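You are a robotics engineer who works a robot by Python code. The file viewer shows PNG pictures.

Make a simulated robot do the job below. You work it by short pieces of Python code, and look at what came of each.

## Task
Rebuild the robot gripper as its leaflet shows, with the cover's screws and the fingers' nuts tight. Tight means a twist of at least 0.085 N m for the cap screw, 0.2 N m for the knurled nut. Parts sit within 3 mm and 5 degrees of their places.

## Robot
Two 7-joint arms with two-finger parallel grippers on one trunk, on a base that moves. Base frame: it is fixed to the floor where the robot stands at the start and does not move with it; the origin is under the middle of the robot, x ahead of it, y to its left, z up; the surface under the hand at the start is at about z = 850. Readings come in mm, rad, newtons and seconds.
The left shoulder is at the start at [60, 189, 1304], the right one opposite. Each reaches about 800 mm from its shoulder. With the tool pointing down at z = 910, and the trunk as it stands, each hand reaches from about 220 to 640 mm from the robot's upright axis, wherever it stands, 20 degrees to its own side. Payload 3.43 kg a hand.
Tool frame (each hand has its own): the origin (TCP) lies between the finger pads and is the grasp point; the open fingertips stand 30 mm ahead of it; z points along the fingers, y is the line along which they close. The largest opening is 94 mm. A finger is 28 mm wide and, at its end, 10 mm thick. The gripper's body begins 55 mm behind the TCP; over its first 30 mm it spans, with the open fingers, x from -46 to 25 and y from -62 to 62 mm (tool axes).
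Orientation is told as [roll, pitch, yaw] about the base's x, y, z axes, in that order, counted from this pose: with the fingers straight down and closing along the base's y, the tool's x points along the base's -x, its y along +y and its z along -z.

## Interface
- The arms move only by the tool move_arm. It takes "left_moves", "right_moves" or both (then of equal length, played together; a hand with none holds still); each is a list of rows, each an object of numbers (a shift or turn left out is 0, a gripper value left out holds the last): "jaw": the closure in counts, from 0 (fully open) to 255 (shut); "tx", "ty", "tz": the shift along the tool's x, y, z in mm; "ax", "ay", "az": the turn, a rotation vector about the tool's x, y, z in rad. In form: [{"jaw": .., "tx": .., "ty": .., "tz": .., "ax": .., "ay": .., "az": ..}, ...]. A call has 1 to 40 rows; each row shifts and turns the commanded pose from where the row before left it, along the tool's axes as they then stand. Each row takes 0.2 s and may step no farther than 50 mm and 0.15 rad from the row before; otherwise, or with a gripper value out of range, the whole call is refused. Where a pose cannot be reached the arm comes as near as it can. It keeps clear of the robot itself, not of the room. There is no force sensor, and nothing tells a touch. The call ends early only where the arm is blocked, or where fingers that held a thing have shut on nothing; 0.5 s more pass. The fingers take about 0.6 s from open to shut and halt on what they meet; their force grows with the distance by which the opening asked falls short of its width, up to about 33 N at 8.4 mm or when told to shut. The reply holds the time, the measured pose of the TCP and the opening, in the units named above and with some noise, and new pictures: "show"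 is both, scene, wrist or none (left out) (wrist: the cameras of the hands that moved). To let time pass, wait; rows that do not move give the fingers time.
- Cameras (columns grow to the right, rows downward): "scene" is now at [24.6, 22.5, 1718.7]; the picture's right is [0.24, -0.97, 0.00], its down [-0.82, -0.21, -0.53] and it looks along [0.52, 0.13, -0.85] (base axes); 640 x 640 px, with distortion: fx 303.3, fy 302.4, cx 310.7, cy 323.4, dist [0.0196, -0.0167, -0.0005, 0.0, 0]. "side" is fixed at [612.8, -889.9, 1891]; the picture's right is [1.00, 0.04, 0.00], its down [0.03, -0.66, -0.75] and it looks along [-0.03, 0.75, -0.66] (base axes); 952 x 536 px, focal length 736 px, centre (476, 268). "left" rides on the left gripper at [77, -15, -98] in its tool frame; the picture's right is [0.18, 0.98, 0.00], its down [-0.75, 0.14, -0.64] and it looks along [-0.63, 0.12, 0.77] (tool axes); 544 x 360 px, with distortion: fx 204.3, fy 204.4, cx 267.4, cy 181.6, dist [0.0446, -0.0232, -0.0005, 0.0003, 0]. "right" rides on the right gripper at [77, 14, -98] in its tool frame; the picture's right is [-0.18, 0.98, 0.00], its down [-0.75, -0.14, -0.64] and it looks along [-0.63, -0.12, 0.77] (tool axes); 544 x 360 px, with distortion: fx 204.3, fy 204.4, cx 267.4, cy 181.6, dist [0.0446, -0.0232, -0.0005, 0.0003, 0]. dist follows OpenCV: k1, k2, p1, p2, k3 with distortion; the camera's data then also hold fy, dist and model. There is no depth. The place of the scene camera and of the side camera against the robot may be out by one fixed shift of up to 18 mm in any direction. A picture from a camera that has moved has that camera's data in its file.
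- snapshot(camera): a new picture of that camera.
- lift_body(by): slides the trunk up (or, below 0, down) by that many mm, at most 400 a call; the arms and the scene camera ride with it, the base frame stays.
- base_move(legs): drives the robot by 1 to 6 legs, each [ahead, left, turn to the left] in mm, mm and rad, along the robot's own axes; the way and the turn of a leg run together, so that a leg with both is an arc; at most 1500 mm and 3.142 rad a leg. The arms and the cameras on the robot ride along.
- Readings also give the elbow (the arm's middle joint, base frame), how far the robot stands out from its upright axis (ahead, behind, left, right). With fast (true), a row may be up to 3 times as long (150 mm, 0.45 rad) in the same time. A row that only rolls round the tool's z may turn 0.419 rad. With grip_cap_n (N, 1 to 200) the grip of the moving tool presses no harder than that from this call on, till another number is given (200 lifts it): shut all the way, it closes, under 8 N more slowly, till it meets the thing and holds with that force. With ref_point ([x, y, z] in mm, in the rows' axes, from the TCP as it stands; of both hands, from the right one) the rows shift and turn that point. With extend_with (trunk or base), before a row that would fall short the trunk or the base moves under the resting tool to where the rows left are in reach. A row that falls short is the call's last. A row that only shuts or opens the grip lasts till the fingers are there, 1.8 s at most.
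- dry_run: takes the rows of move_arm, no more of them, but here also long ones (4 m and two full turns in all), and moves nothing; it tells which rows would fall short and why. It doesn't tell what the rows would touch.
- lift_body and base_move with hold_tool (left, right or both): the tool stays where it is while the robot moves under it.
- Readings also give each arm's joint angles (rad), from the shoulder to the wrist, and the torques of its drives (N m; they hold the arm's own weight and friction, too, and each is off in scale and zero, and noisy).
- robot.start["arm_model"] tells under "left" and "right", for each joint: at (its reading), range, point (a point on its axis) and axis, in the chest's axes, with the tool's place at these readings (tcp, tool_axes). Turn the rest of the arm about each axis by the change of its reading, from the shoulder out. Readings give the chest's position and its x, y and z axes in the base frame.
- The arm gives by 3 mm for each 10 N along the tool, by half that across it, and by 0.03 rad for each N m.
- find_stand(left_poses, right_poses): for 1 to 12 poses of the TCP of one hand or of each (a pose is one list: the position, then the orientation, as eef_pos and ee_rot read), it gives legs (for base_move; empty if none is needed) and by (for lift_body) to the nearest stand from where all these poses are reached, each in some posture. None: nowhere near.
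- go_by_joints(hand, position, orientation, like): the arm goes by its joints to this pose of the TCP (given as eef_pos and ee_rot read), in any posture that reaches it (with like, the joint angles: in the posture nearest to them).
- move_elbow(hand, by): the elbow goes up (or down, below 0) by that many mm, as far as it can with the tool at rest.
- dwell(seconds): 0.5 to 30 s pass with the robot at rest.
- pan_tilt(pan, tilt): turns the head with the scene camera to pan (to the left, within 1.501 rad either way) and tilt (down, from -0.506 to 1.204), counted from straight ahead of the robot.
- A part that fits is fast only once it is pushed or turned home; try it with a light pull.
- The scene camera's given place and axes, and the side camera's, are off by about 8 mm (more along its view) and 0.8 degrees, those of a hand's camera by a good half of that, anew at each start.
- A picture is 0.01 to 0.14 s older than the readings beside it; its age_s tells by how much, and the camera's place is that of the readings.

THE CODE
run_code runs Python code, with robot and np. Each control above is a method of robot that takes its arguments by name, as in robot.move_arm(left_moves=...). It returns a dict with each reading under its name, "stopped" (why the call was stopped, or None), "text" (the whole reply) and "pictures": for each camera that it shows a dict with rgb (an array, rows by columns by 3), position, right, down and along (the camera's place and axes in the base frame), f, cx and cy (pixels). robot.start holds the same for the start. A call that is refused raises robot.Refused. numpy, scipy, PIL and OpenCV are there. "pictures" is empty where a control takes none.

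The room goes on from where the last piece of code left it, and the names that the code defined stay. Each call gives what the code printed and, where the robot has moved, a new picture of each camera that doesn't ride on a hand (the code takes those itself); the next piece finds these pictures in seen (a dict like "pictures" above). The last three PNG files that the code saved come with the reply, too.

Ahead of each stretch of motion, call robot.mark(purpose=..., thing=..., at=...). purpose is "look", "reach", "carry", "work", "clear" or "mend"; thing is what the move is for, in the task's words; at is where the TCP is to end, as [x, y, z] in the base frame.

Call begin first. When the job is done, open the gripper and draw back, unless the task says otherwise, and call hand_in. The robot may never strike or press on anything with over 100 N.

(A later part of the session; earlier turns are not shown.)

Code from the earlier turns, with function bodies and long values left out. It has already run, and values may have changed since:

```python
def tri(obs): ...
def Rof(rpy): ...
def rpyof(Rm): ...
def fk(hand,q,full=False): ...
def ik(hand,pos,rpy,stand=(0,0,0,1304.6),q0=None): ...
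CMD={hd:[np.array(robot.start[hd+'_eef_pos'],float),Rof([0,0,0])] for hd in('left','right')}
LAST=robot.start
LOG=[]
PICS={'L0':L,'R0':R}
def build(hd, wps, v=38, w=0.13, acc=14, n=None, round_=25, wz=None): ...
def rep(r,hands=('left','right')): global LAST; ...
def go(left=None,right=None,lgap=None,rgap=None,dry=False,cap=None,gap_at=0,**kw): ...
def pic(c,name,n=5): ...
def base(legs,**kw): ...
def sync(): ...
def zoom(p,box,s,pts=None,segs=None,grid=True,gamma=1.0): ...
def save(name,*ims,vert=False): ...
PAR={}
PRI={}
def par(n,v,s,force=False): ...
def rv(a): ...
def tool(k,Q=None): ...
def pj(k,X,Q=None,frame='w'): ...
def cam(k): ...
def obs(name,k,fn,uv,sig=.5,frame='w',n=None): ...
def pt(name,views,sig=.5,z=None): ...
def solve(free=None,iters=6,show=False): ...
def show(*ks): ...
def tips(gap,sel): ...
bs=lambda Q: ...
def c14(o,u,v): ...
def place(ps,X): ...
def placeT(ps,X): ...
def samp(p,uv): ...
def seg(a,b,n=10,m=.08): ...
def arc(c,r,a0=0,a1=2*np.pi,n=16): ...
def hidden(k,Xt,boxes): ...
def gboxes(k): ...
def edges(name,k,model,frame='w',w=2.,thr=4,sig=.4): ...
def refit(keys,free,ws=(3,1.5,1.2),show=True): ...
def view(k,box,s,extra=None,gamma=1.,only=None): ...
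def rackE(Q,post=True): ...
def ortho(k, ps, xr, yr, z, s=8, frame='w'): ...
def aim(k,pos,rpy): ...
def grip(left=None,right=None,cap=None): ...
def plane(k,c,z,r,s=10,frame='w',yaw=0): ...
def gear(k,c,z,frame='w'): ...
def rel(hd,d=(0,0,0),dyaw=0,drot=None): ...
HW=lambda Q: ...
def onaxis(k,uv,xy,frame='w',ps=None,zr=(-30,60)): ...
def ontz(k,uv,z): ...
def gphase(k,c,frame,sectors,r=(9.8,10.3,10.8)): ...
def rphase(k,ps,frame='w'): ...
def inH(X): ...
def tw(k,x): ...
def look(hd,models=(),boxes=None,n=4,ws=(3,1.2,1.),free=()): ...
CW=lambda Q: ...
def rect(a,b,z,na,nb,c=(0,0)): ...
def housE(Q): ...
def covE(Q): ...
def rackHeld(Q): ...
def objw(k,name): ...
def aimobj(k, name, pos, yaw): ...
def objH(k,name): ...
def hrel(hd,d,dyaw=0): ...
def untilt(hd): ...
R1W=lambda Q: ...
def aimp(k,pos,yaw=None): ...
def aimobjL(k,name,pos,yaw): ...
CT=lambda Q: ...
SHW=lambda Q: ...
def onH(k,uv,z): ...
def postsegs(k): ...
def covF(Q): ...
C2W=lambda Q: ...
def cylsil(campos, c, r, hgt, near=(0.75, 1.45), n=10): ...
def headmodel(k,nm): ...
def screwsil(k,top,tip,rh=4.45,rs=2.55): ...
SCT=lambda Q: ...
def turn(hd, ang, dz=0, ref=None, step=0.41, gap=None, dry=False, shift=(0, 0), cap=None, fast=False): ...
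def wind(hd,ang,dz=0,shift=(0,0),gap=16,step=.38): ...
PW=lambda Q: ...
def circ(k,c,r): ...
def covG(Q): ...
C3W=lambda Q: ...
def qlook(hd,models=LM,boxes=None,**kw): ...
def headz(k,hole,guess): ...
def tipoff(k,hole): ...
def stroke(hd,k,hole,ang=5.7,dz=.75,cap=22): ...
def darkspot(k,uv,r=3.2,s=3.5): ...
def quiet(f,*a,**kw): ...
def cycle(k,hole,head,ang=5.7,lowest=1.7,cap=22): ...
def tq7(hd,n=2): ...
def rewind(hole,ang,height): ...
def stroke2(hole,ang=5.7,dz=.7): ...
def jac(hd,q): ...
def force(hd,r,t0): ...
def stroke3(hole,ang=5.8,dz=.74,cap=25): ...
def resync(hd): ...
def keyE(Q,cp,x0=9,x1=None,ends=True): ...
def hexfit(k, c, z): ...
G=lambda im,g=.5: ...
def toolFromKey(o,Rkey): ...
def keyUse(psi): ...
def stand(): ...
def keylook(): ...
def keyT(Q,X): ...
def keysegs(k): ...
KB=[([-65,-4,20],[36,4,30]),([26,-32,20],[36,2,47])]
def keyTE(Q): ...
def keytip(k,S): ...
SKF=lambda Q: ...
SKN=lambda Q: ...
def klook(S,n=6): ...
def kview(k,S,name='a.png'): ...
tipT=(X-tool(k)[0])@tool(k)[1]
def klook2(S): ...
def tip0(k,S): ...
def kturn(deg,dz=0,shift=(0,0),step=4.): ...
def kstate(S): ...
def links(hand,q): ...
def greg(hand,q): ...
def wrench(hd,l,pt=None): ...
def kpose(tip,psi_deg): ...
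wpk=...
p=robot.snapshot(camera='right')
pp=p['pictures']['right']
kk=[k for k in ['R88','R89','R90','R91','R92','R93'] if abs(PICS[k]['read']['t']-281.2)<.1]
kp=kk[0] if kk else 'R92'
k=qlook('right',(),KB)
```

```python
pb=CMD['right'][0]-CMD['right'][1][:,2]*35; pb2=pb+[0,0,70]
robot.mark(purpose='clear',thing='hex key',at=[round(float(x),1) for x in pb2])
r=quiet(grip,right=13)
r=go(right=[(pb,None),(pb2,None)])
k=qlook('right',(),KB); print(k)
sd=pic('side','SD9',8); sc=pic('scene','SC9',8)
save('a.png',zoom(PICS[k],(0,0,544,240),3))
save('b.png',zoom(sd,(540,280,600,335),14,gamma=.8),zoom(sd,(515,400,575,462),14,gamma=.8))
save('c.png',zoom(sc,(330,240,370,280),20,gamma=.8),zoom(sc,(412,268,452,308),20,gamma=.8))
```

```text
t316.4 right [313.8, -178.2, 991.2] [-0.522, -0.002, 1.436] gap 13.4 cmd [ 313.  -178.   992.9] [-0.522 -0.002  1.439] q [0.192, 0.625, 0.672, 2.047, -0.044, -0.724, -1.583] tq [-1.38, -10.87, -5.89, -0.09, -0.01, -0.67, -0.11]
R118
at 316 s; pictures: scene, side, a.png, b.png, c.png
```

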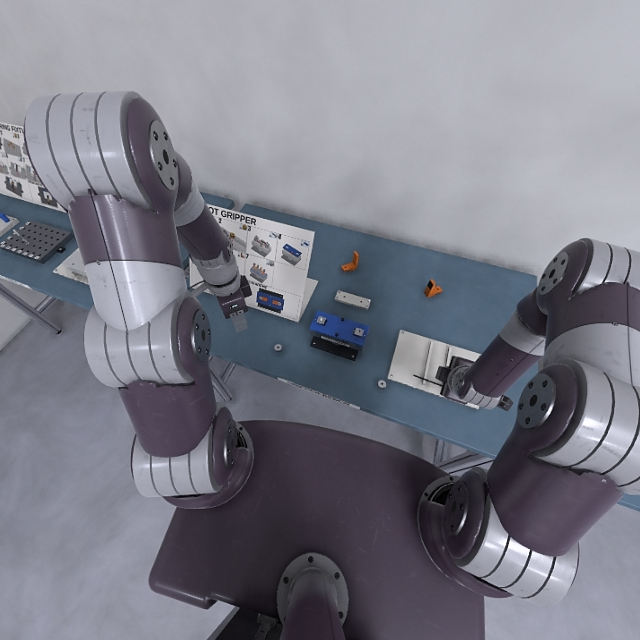

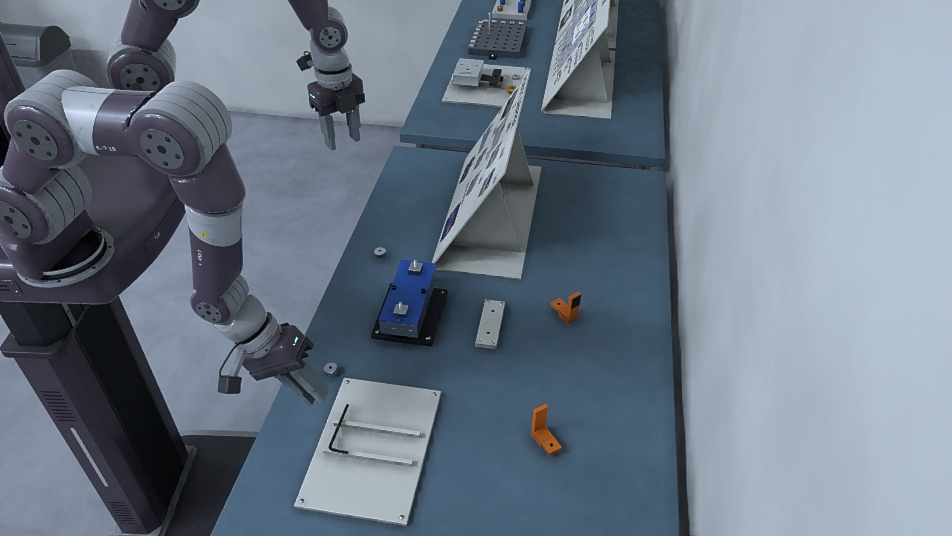

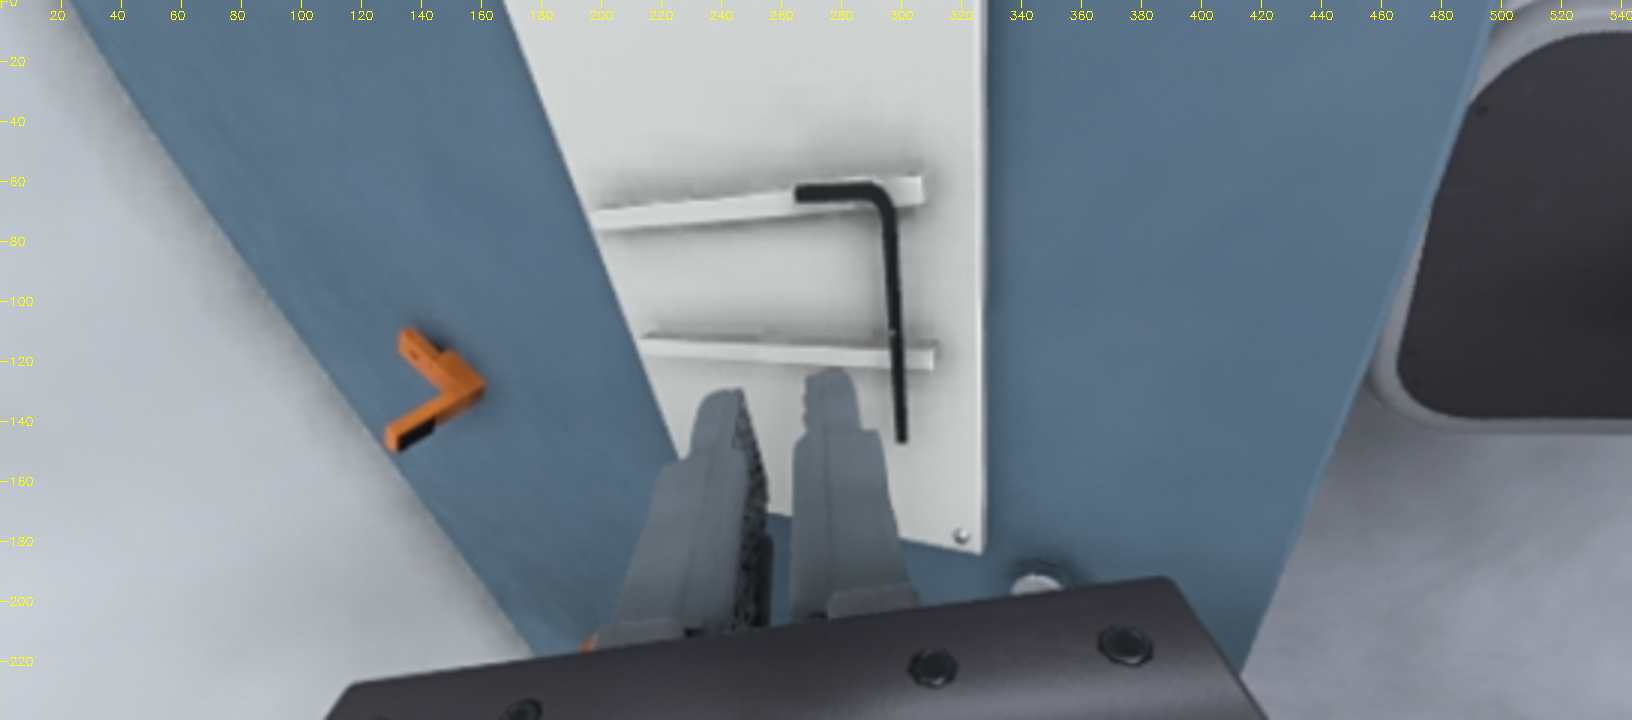

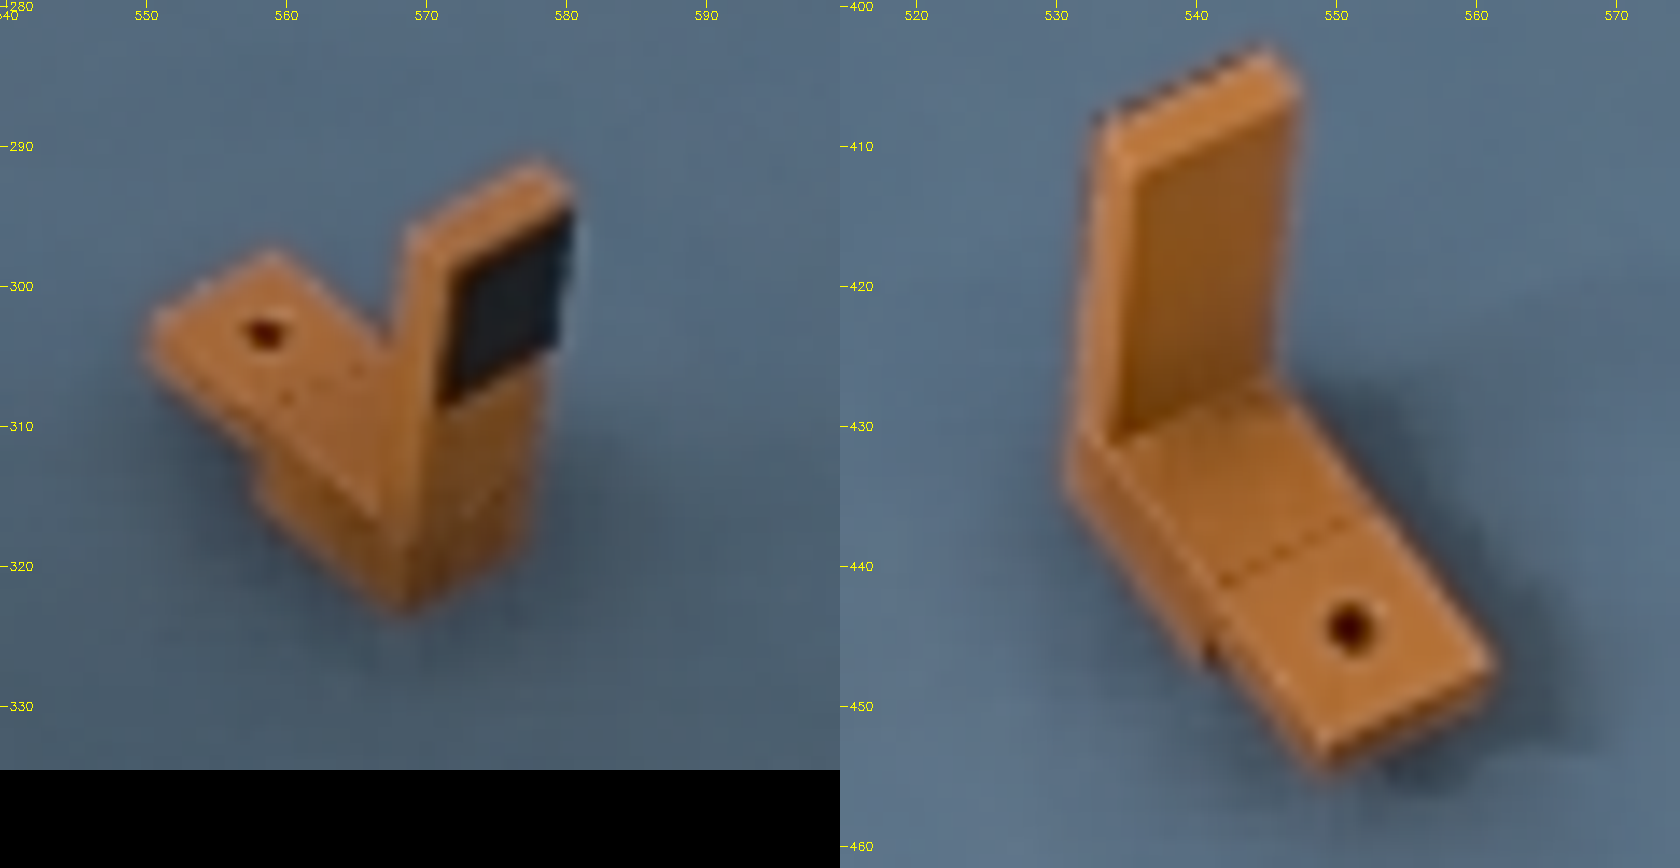

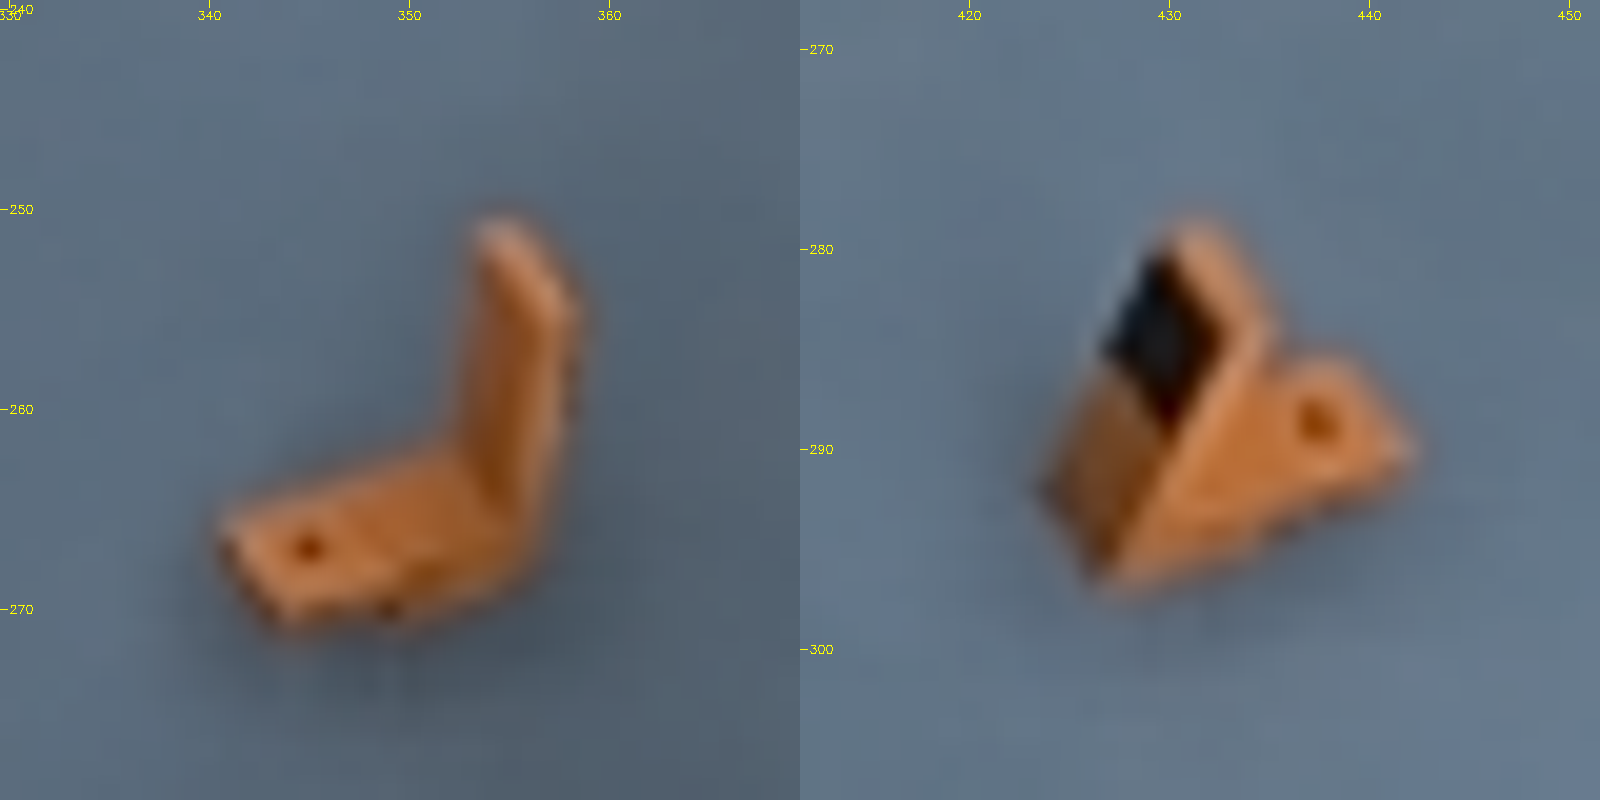

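```python
def orange(rgb): a=rgb.astype(float); return (a[...,0]-a[...,2]>45)&(a[...,0]>a[...,1]*1.25)
VIS={}
for nm,X in dict(L=(745,145,875),R=(693,-157,875)).items():
    L=[]
    for k,p in PICS.items():
        if p.get('cam') not in('left','right') or 'tp' not in p: continue
        c=cam(k); d=np.array(X)-c['position']
        if d@c['along']<.5*np.linalg.norm(d): continue
        u,v=pj(k,X)[0]
        if not(5<u<540 and 5<v<355): continue
        rr=int(45*204/(d@c['along'])); m=orange(p['rgb'][max(0,int(v)-rr):int(v)+rr,max(0,int(u)-rr):int(u)+rr]).sum()
        if m>60: L.append((k,int(u),int(v),int(m),int(np.linalg.norm(d))))
    VIS[nm]=L; print(nm,L)
```

```text
L [('R0', 334, 169, 244, 553), ('R2', 144, 75, 694, 490), ('R6', 153, 101, 601, 490), ('R7', 312, 147, 316, 491), ('L30', 411, 194, 640, 457), ('R21', 44, 203, 1254, 401), ('R22', 42, 203, 1300, 396), ('R23', 40, 205, 1315, 395), ('R24', 39, 207, 1322, 394), ('R25', 36, 209, 1373, 391), ('R26', 31, 212, 1310, 389), ('R27', 30, 211, 1307, 389), ('R28', 53, 166, 1216, 401), ('R29', 34, 112, 3494, 241), ('R65', 193, 207, 898, 317), ('R94', 284, 175, 75, 422), ('R95', 292, 174, 144, 415), ('R96', 291, 175, 146, 416), ('R97', 292, 176, 153, 415), ('R98', 292, 176, 152, 415), ('R99', 292, 176, 152, 415), ('R100', 292, 176, 151, 415), ('R101', 292, 176, 160, 414), ('R102', 292, 175, 146, 414), ('R103', 292, 176, 160, 413), ('R104', 292, 176, 161, 414), ('R105', 293, 176, 169, 413), ('R106', 293, 176, 170, 413), ('R107', 298, 148, 424, 419), ('R108', 301, 118, 543, 422), ('R109', 300, 125, 513, 423), ('R114', 299, 192, 66, 462), ('R115', 307, 147, 389, 472)]
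R [('R0', 215, 171, 188, 547), ('R6', 16, 121, 415, 694), ('R7', 185, 162, 148, 541), ('R16', 90, 165, 1333, 367), ('L22', 419, 252, 361, 443), ('L23', 425, 259, 283, 439), ('L24', 426, 262, 265, 437), ('L25', 426, 262, 261, 437), ('L26', 426, 262, 264, 437), ('L27', 428, 263, 224, 435), ('L28', 431, 268, 189, 432), ('L29', 431, 268, 185, 432), ('R17', 44, 218, 2093, 325), ('R18', 26, 231, 2096, 319), ('R19', 27, 231, 2100, 319), ('R20', 53, 153, 1877, 353), ('R91', 125, 143, 591, 485), ('R92', 100, 159, 709, 459), ('R93', 100, 160, 704, 458), ('R116', 102, 158, 708, 461), ('R117', 101, 159, 710, 457), ('R118', 144, 132, 500, 502)]
at 316 s; pictures: none, as the robot has not moved
```

```python
# finger frame: origin at the hole on the foot's top, x toward the upright
# fd: half width, tail length, step x, upright back x, upright front x, foot thickness, block height, upright height above foot top, hole radius
par('fd',[12,12,12.5,37,44,6,14,45,3.3],[2,3,3,4,4,2,3,6,.6],force=True)
par('FL',[733,160,864,-.9],[10,10,2,.2],force=True); par('FR',[706,-173,864,2.2],[10,10,2,.2],force=True)
def fprofile(Q):
    w,a,s,b,f,t,h,H,_=Q['fd']; return np.array([[-a,0],[b,0],[b,H],[f,H],[f,-h],[s,-h],[s,-t],[-a,-t]])
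def fwire(Q,n=5):
    P=fprofile(Q); w=Q['fd'][0]; E=[]
    for i in range(8):
        a,b=P[i-1],P[i]; L=PRI['fd'][0]; m=n*2 if i in(1,2,4) else (n if i in(5,7) else 2)
        for s in(-1,1): E.append(seg([a[0],s*w,a[1]],[b[0],s*w,b[1]],m,.08 if m>2 else .3))
        E.append(seg([b[0],-w,b[1]],[b[0],w,b[1]],n,.15))
    return np.concatenate(E)
def fvis(E,c):
    w,a,s,b,f,t,h,H,_=PAR['fd']; e=.15
    B=[([-a,-w,-t],[f,w,0]),([s,-w,-h],[f,w,0]),([b,-w,-h],[f,w,H])]
    X=E[:,0]; d=c-X; ok=np.ones(len(X),bool)
    for lo,hi in B:
        t0=(np.array(lo)+e-X)/d; t1=(np.array(hi)-e-X)/d; tn=np.minimum(t0,t1).max(1); tf=np.maximum(t0,t1).min(1)
        ok&=~((tf>tn)&(tf>0))
    return ok
def fmodel(name,k,hole=False,n=5):
    ps=PAR[name]; c=(cam(k)['position']-ps[:3])@rv([0,0,ps[3]])
    E=fwire(PAR,n); ok=fvis(E,c); ok&=~((E[:,0,0]>PAR['fd'][4]-.5)&(E[:,0,2]>PAR['fd'][7]-26))
    def m(Q):
        E=fwire(Q,n)[ok]
        if hole: E=np.concatenate([E,arc([0,0,0],Q['fd'][8],n=14)])
        return place(Q[name],E)
    return m
def fbox(k,name,mg=6):
    uv=pj(k,place(PAR[name],fwire(PAR)[:,0])); lo=np.maximum(uv.min(0)-mg,0).astype(int); hi=np.minimum(uv.max(0)+mg,[544,360]).astype(int); return (lo[0],lo[1],hi[0],hi[1])
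def fview(k,name,px=400,mg=8):
    b=fbox(k,name,mg); return view(k,b,max(1,px//max(b[2]-b[0],b[3]-b[1])),only=[name])
KL=['R2','L30','R21','R29','R108']; KR=['R16','R17','R20','R92','R118']
for nm,ks in(('FL',KL),('FR',KR)):
    for k in ks: edges(nm,k,fmodel(nm,k),w=3)
save('a.png',*[fview(k,'FL',330) for k in KL]); save('b.png',*[fview(k,'FR',330) for k in KR])
```

```text
at 316 s; pictures: a.png, b.png
```

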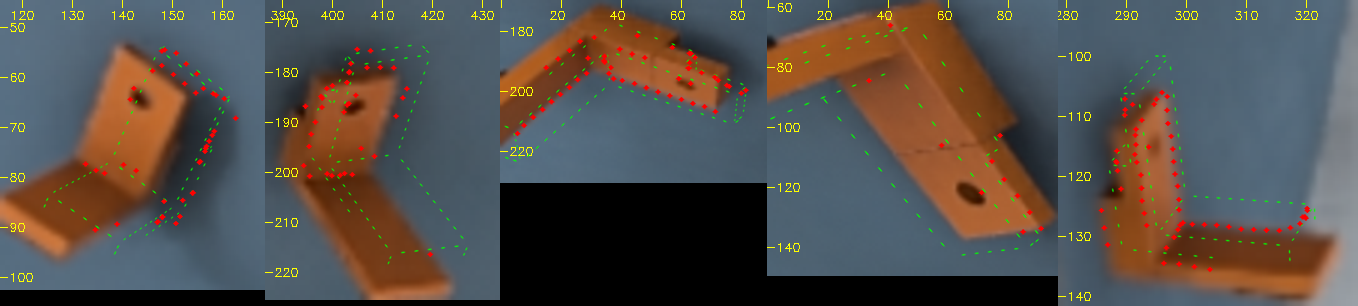

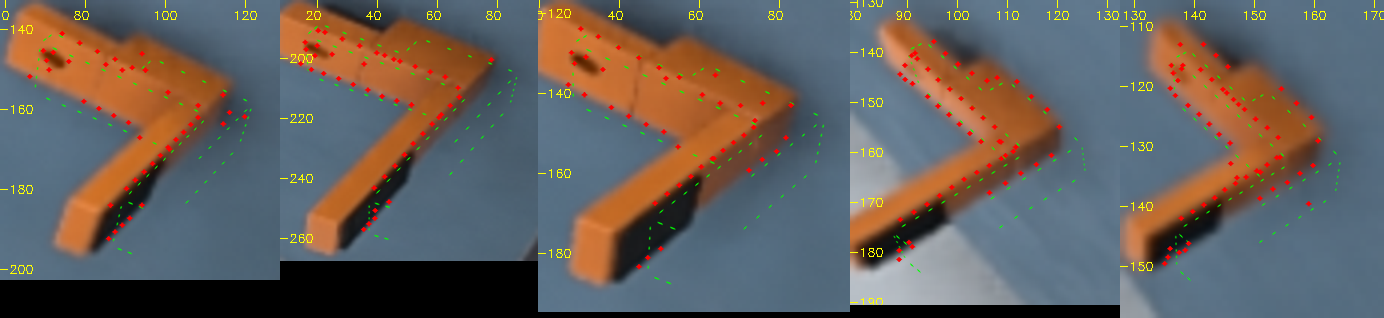

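```python
hL,e=tri([(cam('R2'),np.array([143.2,64])),(cam('L30'),np.array([404.3,186])),(cam('R21'),np.array([61.5,197.5])),(cam('R29'),np.array([67.5,122])),(cam('R108'),np.array([294.5,115]))]); print(hL,e)
hR,e=tri([(cam('R16'),np.array([72,147])),(cam('R17'),np.array([19.5,197.5])),(cam('R20'),np.array([31.5,132.5])),(cam('R118'),np.array([137.5,117.7]))]); print(hR,e)
tR,e=tri([(cam('R16'),np.array([78,189.5])),(cam('R17'),np.array([22.5,258])),(cam('R20'),np.array([33.5,179.5])),(cam('R118'),np.array([130,146]))]); print(tR,e,np.arctan2(*(tR-hR)[1::-1]),np.linalg.norm((tR-hR)[:2]))
tL,e=tri([(cam('R2'),np.array([121.5,90])),(cam('L30'),np.array([415.5,223])),(cam('R108'),np.array([322.5,134.5]))]); print(tL,e,np.arctan2(*(tL-hL)[1::-1]),np.linalg.norm((tL-hL)[:2]))
PAR['FL'][:]=np.r_[hL,np.arctan2(*(tL-hL)[1::-1])]; PAR['FR'][:]=np.r_[hR,np.arctan2(*(tR-hR)[1::-1])]
d=np.linalg.norm((tR-hR)[:2]); PAR['fd'][3]=d-4;PAR['fd'][4]=d+4; PAR['fd'][7]=tR[2]-hR[2]
par('fd',PAR['fd'].copy(),[2,3,3,4,4,2,3,6,.6],force=True)
for nm in('FL','FR'): par(nm,PAR[nm].copy(),[5,5,2,.1],force=True)
for nm,ks in(('FL',KL),('FR',KR)):
    for k in ks: edges(nm,k,fmodel(nm,k,hole=(k=='R29')),w=3)
keys=['FL@'+k for k in KL]+['FR@'+k for k in KR]
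refit(keys,['FL','FR','fd']+['d_'+k for k in ['R92','R118','R16','R17','R20']],ws=(2.5,1.5,1.2,1))
show('FL','FR','fd')
save('a.png',*[fview(k,'FL',330) for k in KL]); save('b.png',*[fview(k,'FR',330) for k in KR])
```

```text
[728.602 148.685 866.15 ] [array([ 0.7, -0.1]), array([-0.3,  0.8]), array([0.3, 0.2]), array([ 0.4, -0.2]), array([-0. , -0.1])]
[ 703.343 -184.434  865.527] [array([-0.5,  0.1]), array([ 0.3, -0.4]), array([ 0. , -0.5]), array([0.1, 0.4])]
[ 684.511 -150.223  917.993] [array([-0.4, -0.1]), array([-0.4, -0.1]), array([ 0.3, -0.5]), array([0.2, 0.5])] 2.0739956621909323 39.05144869662175
[753.273 118.845 918.84 ] [array([ 0.8, -0.4]), array([-0.1,  0.4]), array([0.2, 0.3])] -0.87994834242949 38.71727837294214
{'FL@R2': (62, 0.21), 'FL@L30': (85, 0.2), 'FL@R21': (75, 0.21), 'FL@R29': (71, 0.11), 'FL@R108': (86, 0.2), 'FR@R16': (71, 0.1), 'FR@R17': (71, 0.11), 'FR@R20': (73, 0.11), 'FR@R92': (69, 0.1), 'FR@R118': (73, 0.19)}
FL [728.811 149.025 866.366  -0.9  ] sd [0.095 0.124 0.08  0.003]
FR [ 701.505 -184.82   866.692    2.11 ] sd [0.527 0.235 0.391 0.003]
fd [12.157 11.56  12.753 35.366 42.998  7.341 15.792 53.895  3.21 ] sd [0.048 0.16  0.175 0.147 0.144 0.113 0.118 0.136 0.093]
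at 316 s; pictures: a.png, b.png
```

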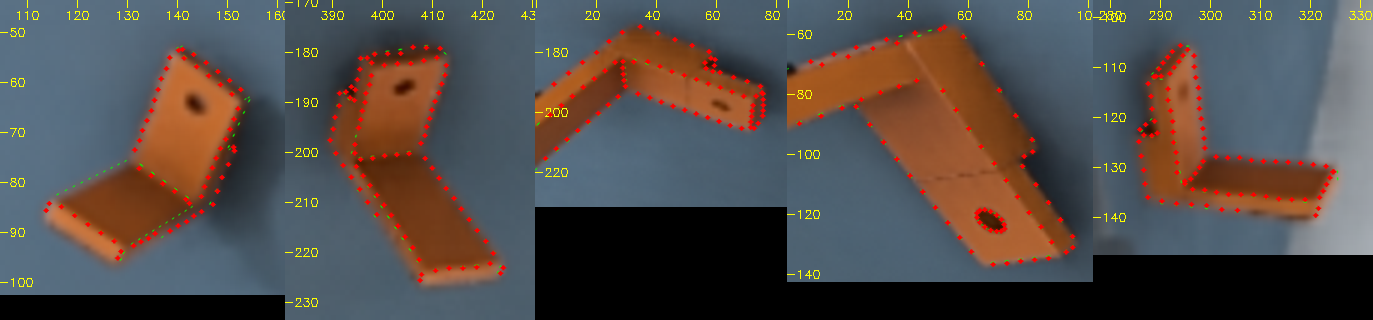

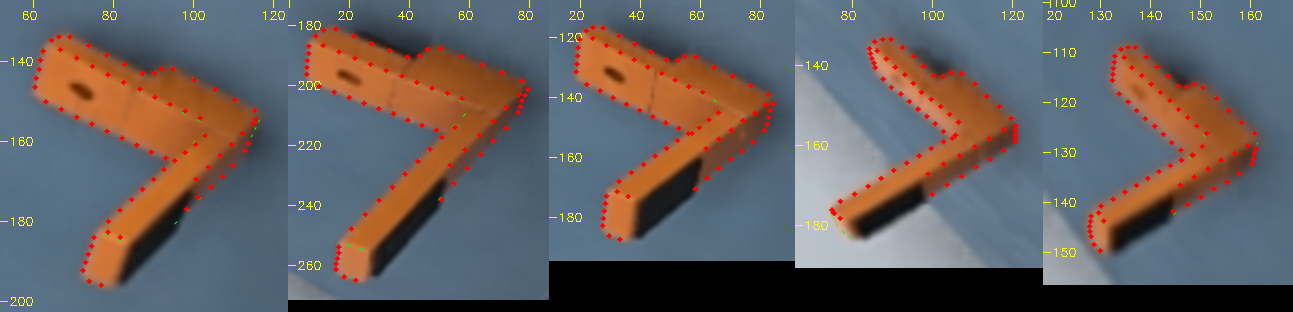

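```python
print(LAST['stands out'],LAST['left_joint angles'],LAST['trunk travel left (down, up)'],LAST['left_elbow'])
GX=28.
def fgrasp(nm,dz=0): ps=PAR[nm]; return place(ps,[GX,0,21+dz]),[0,0,ps[3]]
print(fgrasp('FL'),fgrasp('FR'))
print(robot.find_stand(left_poses=[list(fgrasp('FL')[0])+fgrasp('FL')[1]],right_poses=[list(fgrasp('FR')[0])+fgrasp('FR')[1]])['text'])
leaf=np.array([np.array([468,286,850.])*(1-t)+np.array([619,248,1114.])*t+u*np.array([51,425,0.]) for t in np.linspace(0,1,20) for u in np.linspace(0,1,20)])
def armclear(pts,tcp):
    P=np.r_[pts,[tcp]]; X=np.concatenate([np.linspace(P[i],P[i+1],12) for i in range(len(P)-1)]); return np.linalg.norm(X[:,None]-leaf,axis=2).min()
for bx,by in[(170,0),(185,0),(185,30),(200,69)]:
    st=(bx+4,by,0,1299.5)
    for hd,nm,q0 in(('left','FL',LAST['left_joint angles']),('right','FR',[0,1,.5,1,0,.5,-2.1])):
        q,e,pts=ik(hd,*fgrasp(nm),st,q0); print(bx,by,hd,q.round(2),round(e,2),round(armclear(pts,fgrasp(nm)[0])))
print([ (l['t'],l['robot x, y, heading']) for i,l in enumerate(LOG) if i==0 or np.abs(np.array(l['robot x, y, heading'][:2])-LOG[i-1]['robot x, y, heading'][:2]).max()>10])
```

```text
[425.0, 258.0, 358.0, 342.0] [0.297, 0.534, -0.08, 2.274, 0.009, 0.414, -1.203] [-874.0, 116.0] [153.3, 309.2, 1566.3]
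(array([746.223, 127.097, 887.366]), [0, 0, np.float64(-0.8996970298345661)]) (array([ 687.135, -160.789,  887.692]), [0, 0, np.float64(2.1097527026710323)])
legs: [[375.0, 0.0, 0.0]]
by: 0.0
170 0 left [-0.12  1.62 -0.19  1.03  0.    0.68 -0.78] 0.0 142
170 0 right [-0.06  1.14  0.54  0.98 -0.    0.49 -2.04] 0.0 413
185 0 left [-0.12  1.56 -0.17  1.15  0.    0.6  -0.78] 0.0 148
185 0 right [-0.07  1.09  0.58  1.03 -0.    0.44 -2.04] 0.0 413
185 30 left [-0.18  1.58 -0.17  1.11  0.    0.62 -0.72] 0.0 144
185 30 right [ 0.    1.09  0.58  1.04 -0.    0.43 -2.11] 0.0 412
200 69 left [-0.26  1.56 -0.16  1.16  0.    0.59 -0.64] 0.0 143
200 69 right [ 0.09  1.05  0.62  1.08 -0.    0.39 -2.2 ] 0.0 411
[(2.3, [3.4, 3.0, 0.0]), (5.5, [283.5, 352.7, 0.002]), (20.2, [84.7, 66.9, -0.002]), (273.2, [-80.9, 69.0, 0.006])]
at 316 s; pictures: scene, side
```

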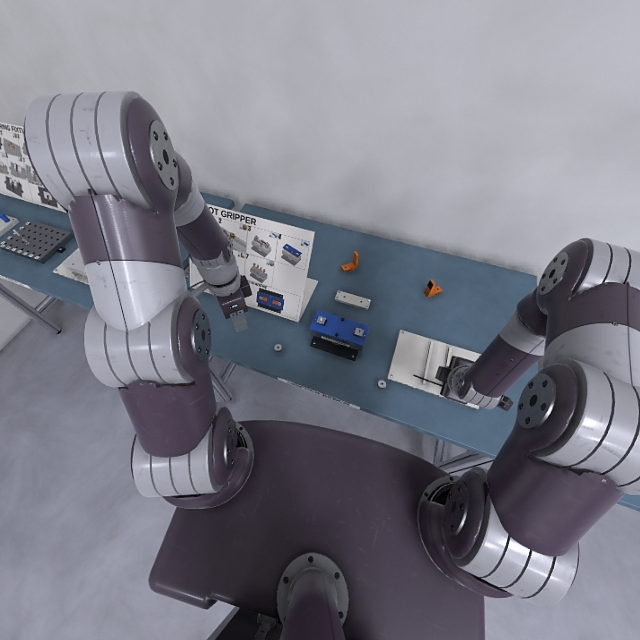

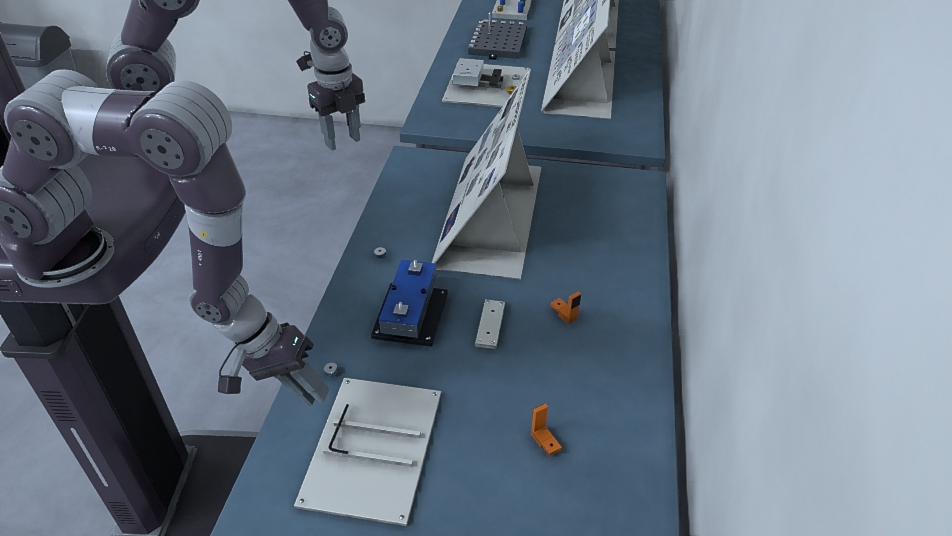

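```python
DX=np.array([281*np.cos(.006),281*np.sin(.006),0])
pR0=fgrasp('FR',90)[0]-DX; pL0=fgrasp('FL',115)[0]-DX+[0,-22,0]
q0=np.array(LAST['right_joint angles']); qR,e,_=ik('right',pR0,fgrasp('FR')[1],stand(),[0.09,0.8,0.65,1.6,0,0.3,-2.2]); print(qR,e)
c=np.array(LAST['chest position'])
for u in np.linspace(0,1,6): print((fk('right',q0+(qR-q0)*u)[0]+c).round(0))
go(left=[(pL0,fgrasp('FL')[1])],dry=True)
q=np.array(LAST['left_joint angles'])
for p,Rm in build('left',[(pL0,fgrasp('FL')[1])]):
    q,e,pts=ik('left',p,rpyof(Rm),stand(),q); print(p.round(0),q.round(2))
```

```text
[ 0.098  0.845  0.486  1.383 -0.003  0.429 -2.199] 0.00020754519731618266
[ 314. -182.  994.]
[ 335. -182.  978.]
[ 355. -180.  969.]
[ 374. -177.  966.]
[ 390. -172.  969.]
[ 405. -165.  978.]
11 every row is in reach
[ 296.  341. 1123.] [ 0.26  0.56 -0.08  2.25  0.    0.4  -1.16]
[ 310.  321. 1113.] [ 0.2   0.61 -0.07  2.22  0.    0.39 -1.1 ]
[ 330.  295. 1099.] [ 0.11  0.67 -0.07  2.15  0.    0.39 -1.01]
[ 349.  268. 1086.] [ 0.03  0.74 -0.07  2.08  0.    0.4  -0.93]
[ 368.  241. 1072.] [-0.04  0.81 -0.08  2.    0.    0.42 -0.86]
[ 387.  214. 1058.] [-0.1   0.89 -0.09  1.9   0.    0.45 -0.8 ]
[ 406.  187. 1045.] [-0.16  0.97 -0.11  1.8   0.    0.49 -0.74]
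[ 425.  160. 1031.] [-0.21  1.06 -0.13  1.68  0.    0.54 -0.69]
[ 444.  133. 1017.] [-0.26  1.15 -0.15  1.54  0.    0.6  -0.65]
[ 458.  113. 1007.] [-0.29  1.23 -0.17  1.43  0.    0.66 -0.61]
[ 465.  103. 1002.] [-0.31  1.28 -0.19  1.36  0.    0.69 -0.6 ]
at 316 s; pictures: scene, side
```

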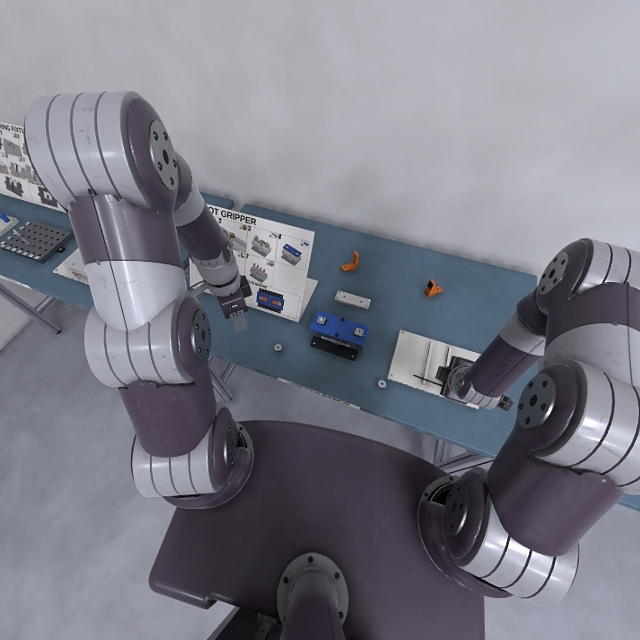

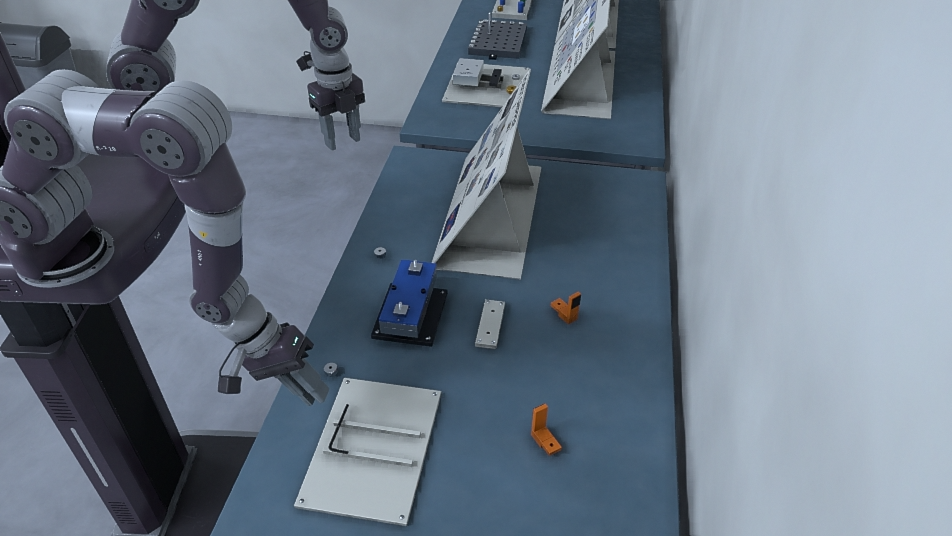

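```python
R1=lambda p:[round(float(x),1) for x in p]
robot.mark(purpose='reach',thing='right-hand finger of the gripper',at=R1(fgrasp('FR')[0]))
r=robot.go_by_joints(hand='right',position=R1(pR0),orientation=[0,0,float(PAR['FR'][3])],like=[float(x) for x in qR])
CMD['right']=[np.array(R1(pR0)),Rof([0,0,PAR['FR'][3]])]; rep(r,['right'])
assert not r['stopped']
robot.mark(purpose='reach',thing='the two fingers of the gripper',at=R1(fgrasp('FL')[0]))
r=go(left=[(pL0,fgrasp('FL')[1])]); assert not r['stopped']
kL=qlook('left'); print(kL,tool(kL)[0]-CMD['left'][0])
r=base([[281,0,0]]); print(r['stopped'])
kL=qlook('left',()); kR=qlook('right',())
save('a.png',zoom(PICS[kL],(100,0,440,220),2),zoom(PICS[kR],(100,0,440,220),2))
```

```text
t318.1 right [407.3, -161.5, 977.8] [0.004, -0.003, 2.109] gap 13.4 cmd [ 406.1 -162.5  977.7] [0.   0.   2.11] q [0.101, 0.841, 0.466, 1.396, 0.002, 0.442, -2.21] tq [-1.11, -15.63, -8.15, -2.27, -0.02, -0.12, -0.11]
t321.3 left [465.3, 102.3, 1004.8] [-0.001, -0.003, -0.903] gap 43.7 cmd [ 465.2  103.4 1002.4] [ 0.   0.  -0.9] q [-0.311, 1.237, -0.157, 1.374, 0.003, 0.684, -0.599] tq [0.03, -17.57, -8.51, -2.94, 0.11, 0.08, -0.07]
L31 [ 0.266 -1.33   1.363]
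base [199.7    66.4     0.001] [203.2, 68.3, 1300.5] [[1.0, 0.0057, -0.0036], [-0.0057, 1.0, 0.0006], [0.0036, -0.0006, 1.0]]
t323.9 left [743.9, 105.8, 1002.6] [0.0, -0.004, -0.899] gap 43.7 cmd [ 745.9   98.1 1002.4] [ 0.     0.    -0.905] q [-0.309, 1.237, -0.157, 1.37, 0.003, 0.684, -0.599] tq [-0.54, -18.05, -8.31, -2.89, 0.05, 0.08, -0.04]
t323.9 right [686.0, -162.3, 977.4] [0.002, -0.005, 2.114] gap 13.4 cmd [ 685.4 -167.5  977.7] [0.    0.    2.105] q [0.101, 0.84, 0.468, 1.398, 0.003, 0.438, -2.21] tq [-0.94, -15.7, -7.84, -2.19, -0.1, -0.15, -0.19]
None
at 324 s; pictures: scene, side, a.png
```

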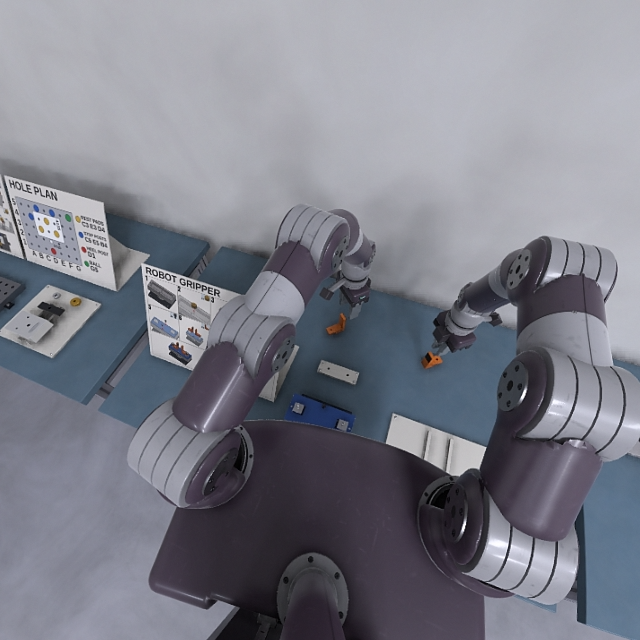

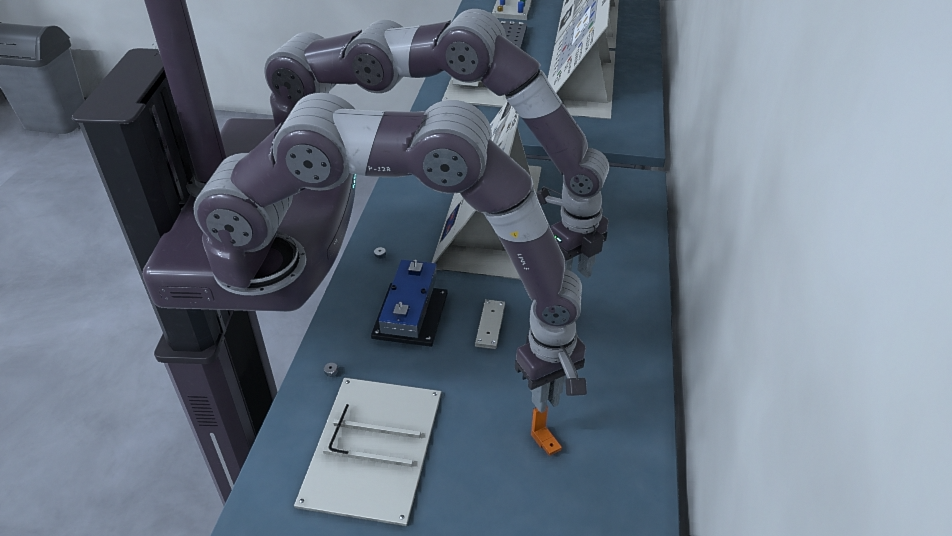

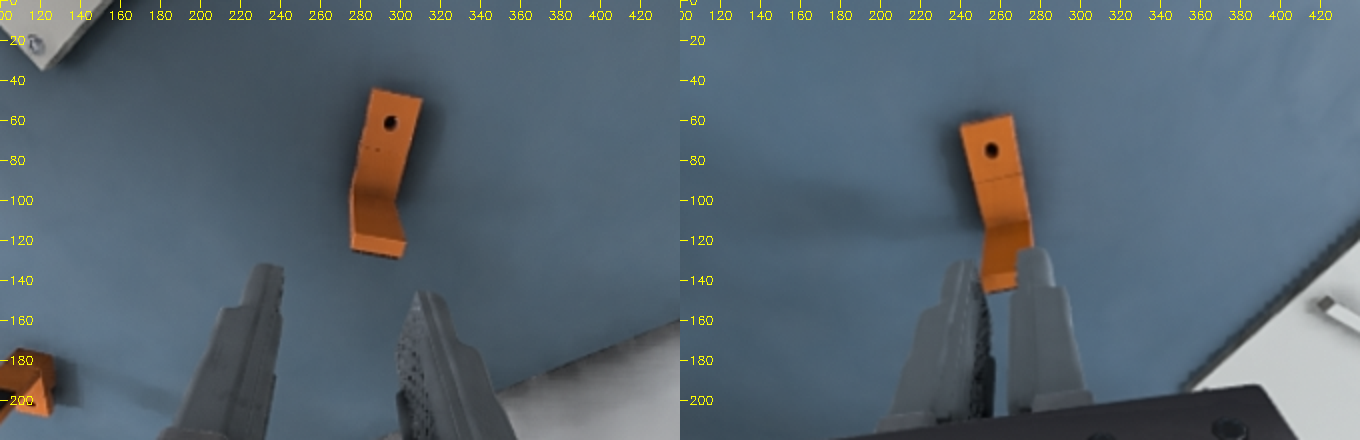

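```python
for hd,k,nm in(('left',kL,'FL'),('right',kR,'FR')):
    CMD[hd]=[tool(k)[0].copy(),Rof([0,0,PAR[nm][3]])]; PICS[k]['cmd']=[CMD[hd][0].copy(),CMD[hd][1].copy()]
    PRI['d_'+k][1][:3]=1.5
    edges(nm,k,fmodel(nm,k,True,7),w=3); refit([nm+'@'+k],['d_'+k],ws=(3,2,1.2,1))
keys+=['FL@'+kL,'FR@'+kR]
refit(keys,['FL','FR','fd','d_'+kL,'d_'+kR]+['d_'+k for k in ['R92','R118','R16','R17','R20']],ws=(1.2,1)); show('FL','FR','fd','d_'+kL,'d_'+kR)
save('a.png',fview(kL,'FL',700),fview(kR,'FR',700))
gL=aim(kL,*fgrasp('FL')); gR=aim(kR,*fgrasp('FR')); print(gL[0],rpyof(gL[1]),gR[0],rpyof(gR[1]))
go(left=[(gL[0]+[0,0,75],gL[1]),gL],right=[(gR[0]+[0,0,72],gR[1]),gR],acc=4,v=24,round_=10,dry=True)
```

```text
{'FL@L32': (122, 0.33)}
{'FR@R119': (110, 0.29)}
{'FL@R2': (63, 0.21), 'FL@L30': (85, 0.21), 'FL@R21': (75, 0.3), 'FL@R29': (69, 0.11), 'FL@R108': (85, 0.2), 'FR@R16': (72, 0.18), 'FR@R17': (71, 0.12), 'FR@R20': (73, 0.12), 'FR@R92': (69, 0.19), 'FR@R118': (73, 0.2), 'FL@L32': (121, 0.26), 'FR@R119': (111, 0.22)}
FL [728.77  148.941 866.374  -0.894] sd [0.084 0.092 0.078 0.002]
FR [ 701.608 -184.638  866.645    2.118] sd [0.487 0.202 0.364 0.002]
fd [12.085 11.666 12.697 35.401 42.947  7.374 15.777 54.052  3.184] sd [0.036 0.106 0.147 0.108 0.108 0.11  0.114 0.129 0.06 ]
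d_L32 [-0.9647 -0.9159  1.2942 -0.0001  0.0001 -0.0005] sd [0.245 0.187 0.612 0.001 0.001 0.001]
d_R119 [-0.0012 -0.3504  0.5855 -0.0001  0.0004 -0.0007] sd [0.518 0.29  0.63  0.001 0.001 0.001]
[747.273 128.03  886.079] [-0.     0.003 -0.894] [ 687.037 -160.379  887.059] [-0.003  0.006  2.115]
11 every row is in reach
at 324 s; pictures: scene, side, a.png
```

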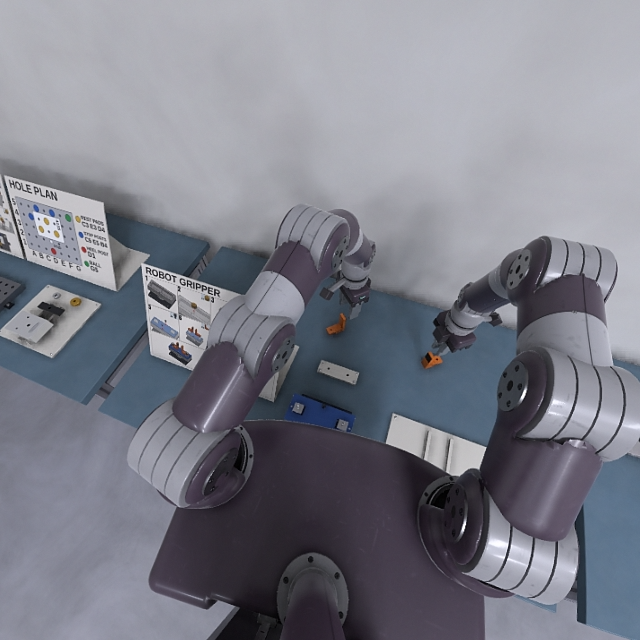

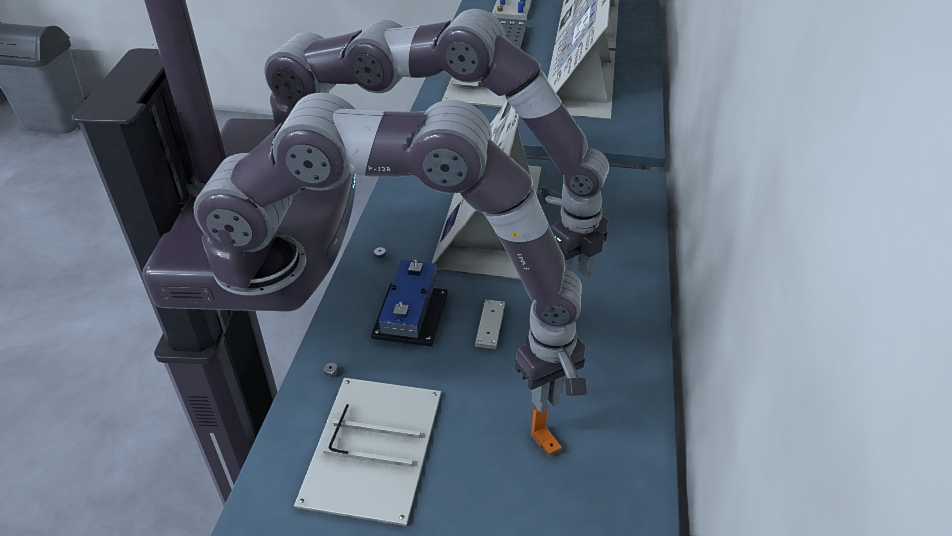

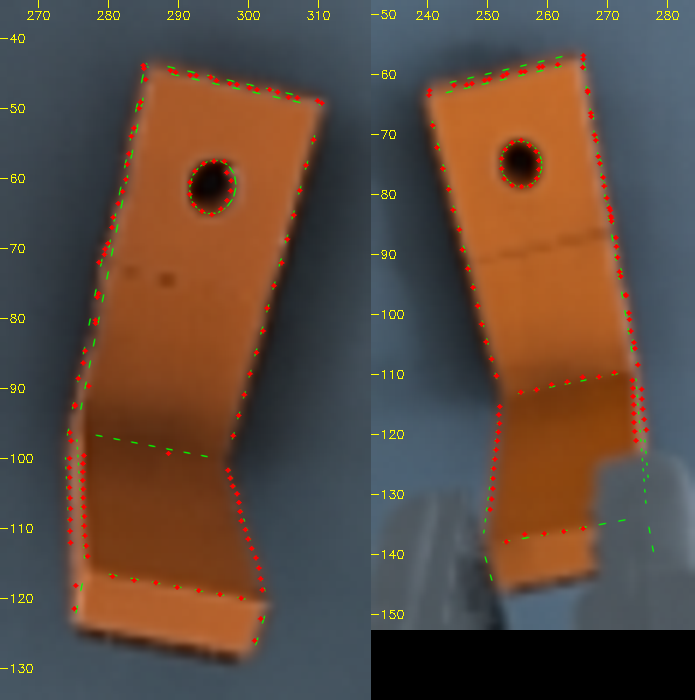

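```python
r=go(left=[(gL[0]+[0,0,75],gL[1]),gL],right=[(gR[0]+[0,0,72],gR[1]),gR],acc=4,v=24,round_=10,rgap=42)
def fsil(name,k,frame='w',n=7):
    # only clean edges: the foot's top face, the hole, and the upright's back face
    def E(Q):
        w,a,s,b,f,t,h,H,rh=Q['fd']; side=1 if PICS[k]['cam']=='left' else -1
        L=[seg([-a,side*w,0],[b,side*w,0],12),seg([-a,-side*w,0],[b,-side*w,0],12),seg([-a,-w,0],[-a,w,0],8,.12),seg([-a,-w,-t],[-a,w,-t],8,.12),seg([b,-w,0],[b,w,0],6,.15),seg([b,-w,H],[b,w,H],6,.15),seg([b,-w,0],[b,-w,H],8),seg([b,w,0],[b,w,H],8),arc([0,0,0],rh,n=20)]
        return np.concatenate(L)
    return (lambda Q:place(Q[name],E(Q))) if frame=='w' else (lambda Q:placeT(Q[name],E(Q)))
KK={}
for hd,nm in(('left','FL'),('right','FR')):
    k=qlook(hd,()); KK[hd]=k; PRI['d_'+k][1][:3]=1.5
    edges(nm,k,fsil(nm,k),w=3); refit([nm+'@'+k],['d_'+k],ws=(3,2,1.2,1))
    print(k,'tcp in finger',(tool(k)[0]-PAR[nm][:3])@rv([0,0,PAR[nm][3]]),rpyof(tool(k)[1])-[0,0,PAR[nm][3]])
save('a.png',fview(KK['left'],'FL',800,25),fview(KK['right'],'FR',800,25))
```

```text
t327.0 left [744.3, 127.6, 885.7] [-0.002, -0.003, -0.889] gap 43.7 cmd [747.3 128.  886.1] [-0.     0.003 -0.894] q [-0.267, 1.532, -0.11, 1.121, 0.005, 0.597, -0.632] tq [-0.29, -17.88, -8.52, -2.6, 0.06, 0.11, -0.05]
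t327.0 right [685.4, -158.2, 885.5] [0.004, 0.003, 2.119] gap 42.6 cmd [ 687.  -160.4  887.1] [-0.003  0.006  2.115] q [0.094, 1.11, 0.475, 1.21, -0.007, 0.346, -2.201] tq [-1.37, -15.5, -7.55, -2.24, -0.11, -0.08, -0.13]
{'FL@L33': (77, 0.18)}
L33 tcp in finger [28.113 -0.953 18.245] [-0.002 -0.002  0.004]
{'FR@R120': (75, 0.23)}
R120 tcp in finger [30.573  0.058 18.46 ] [0.003 0.002 0.002]
at 327 s; pictures: scene, side, a.png
```

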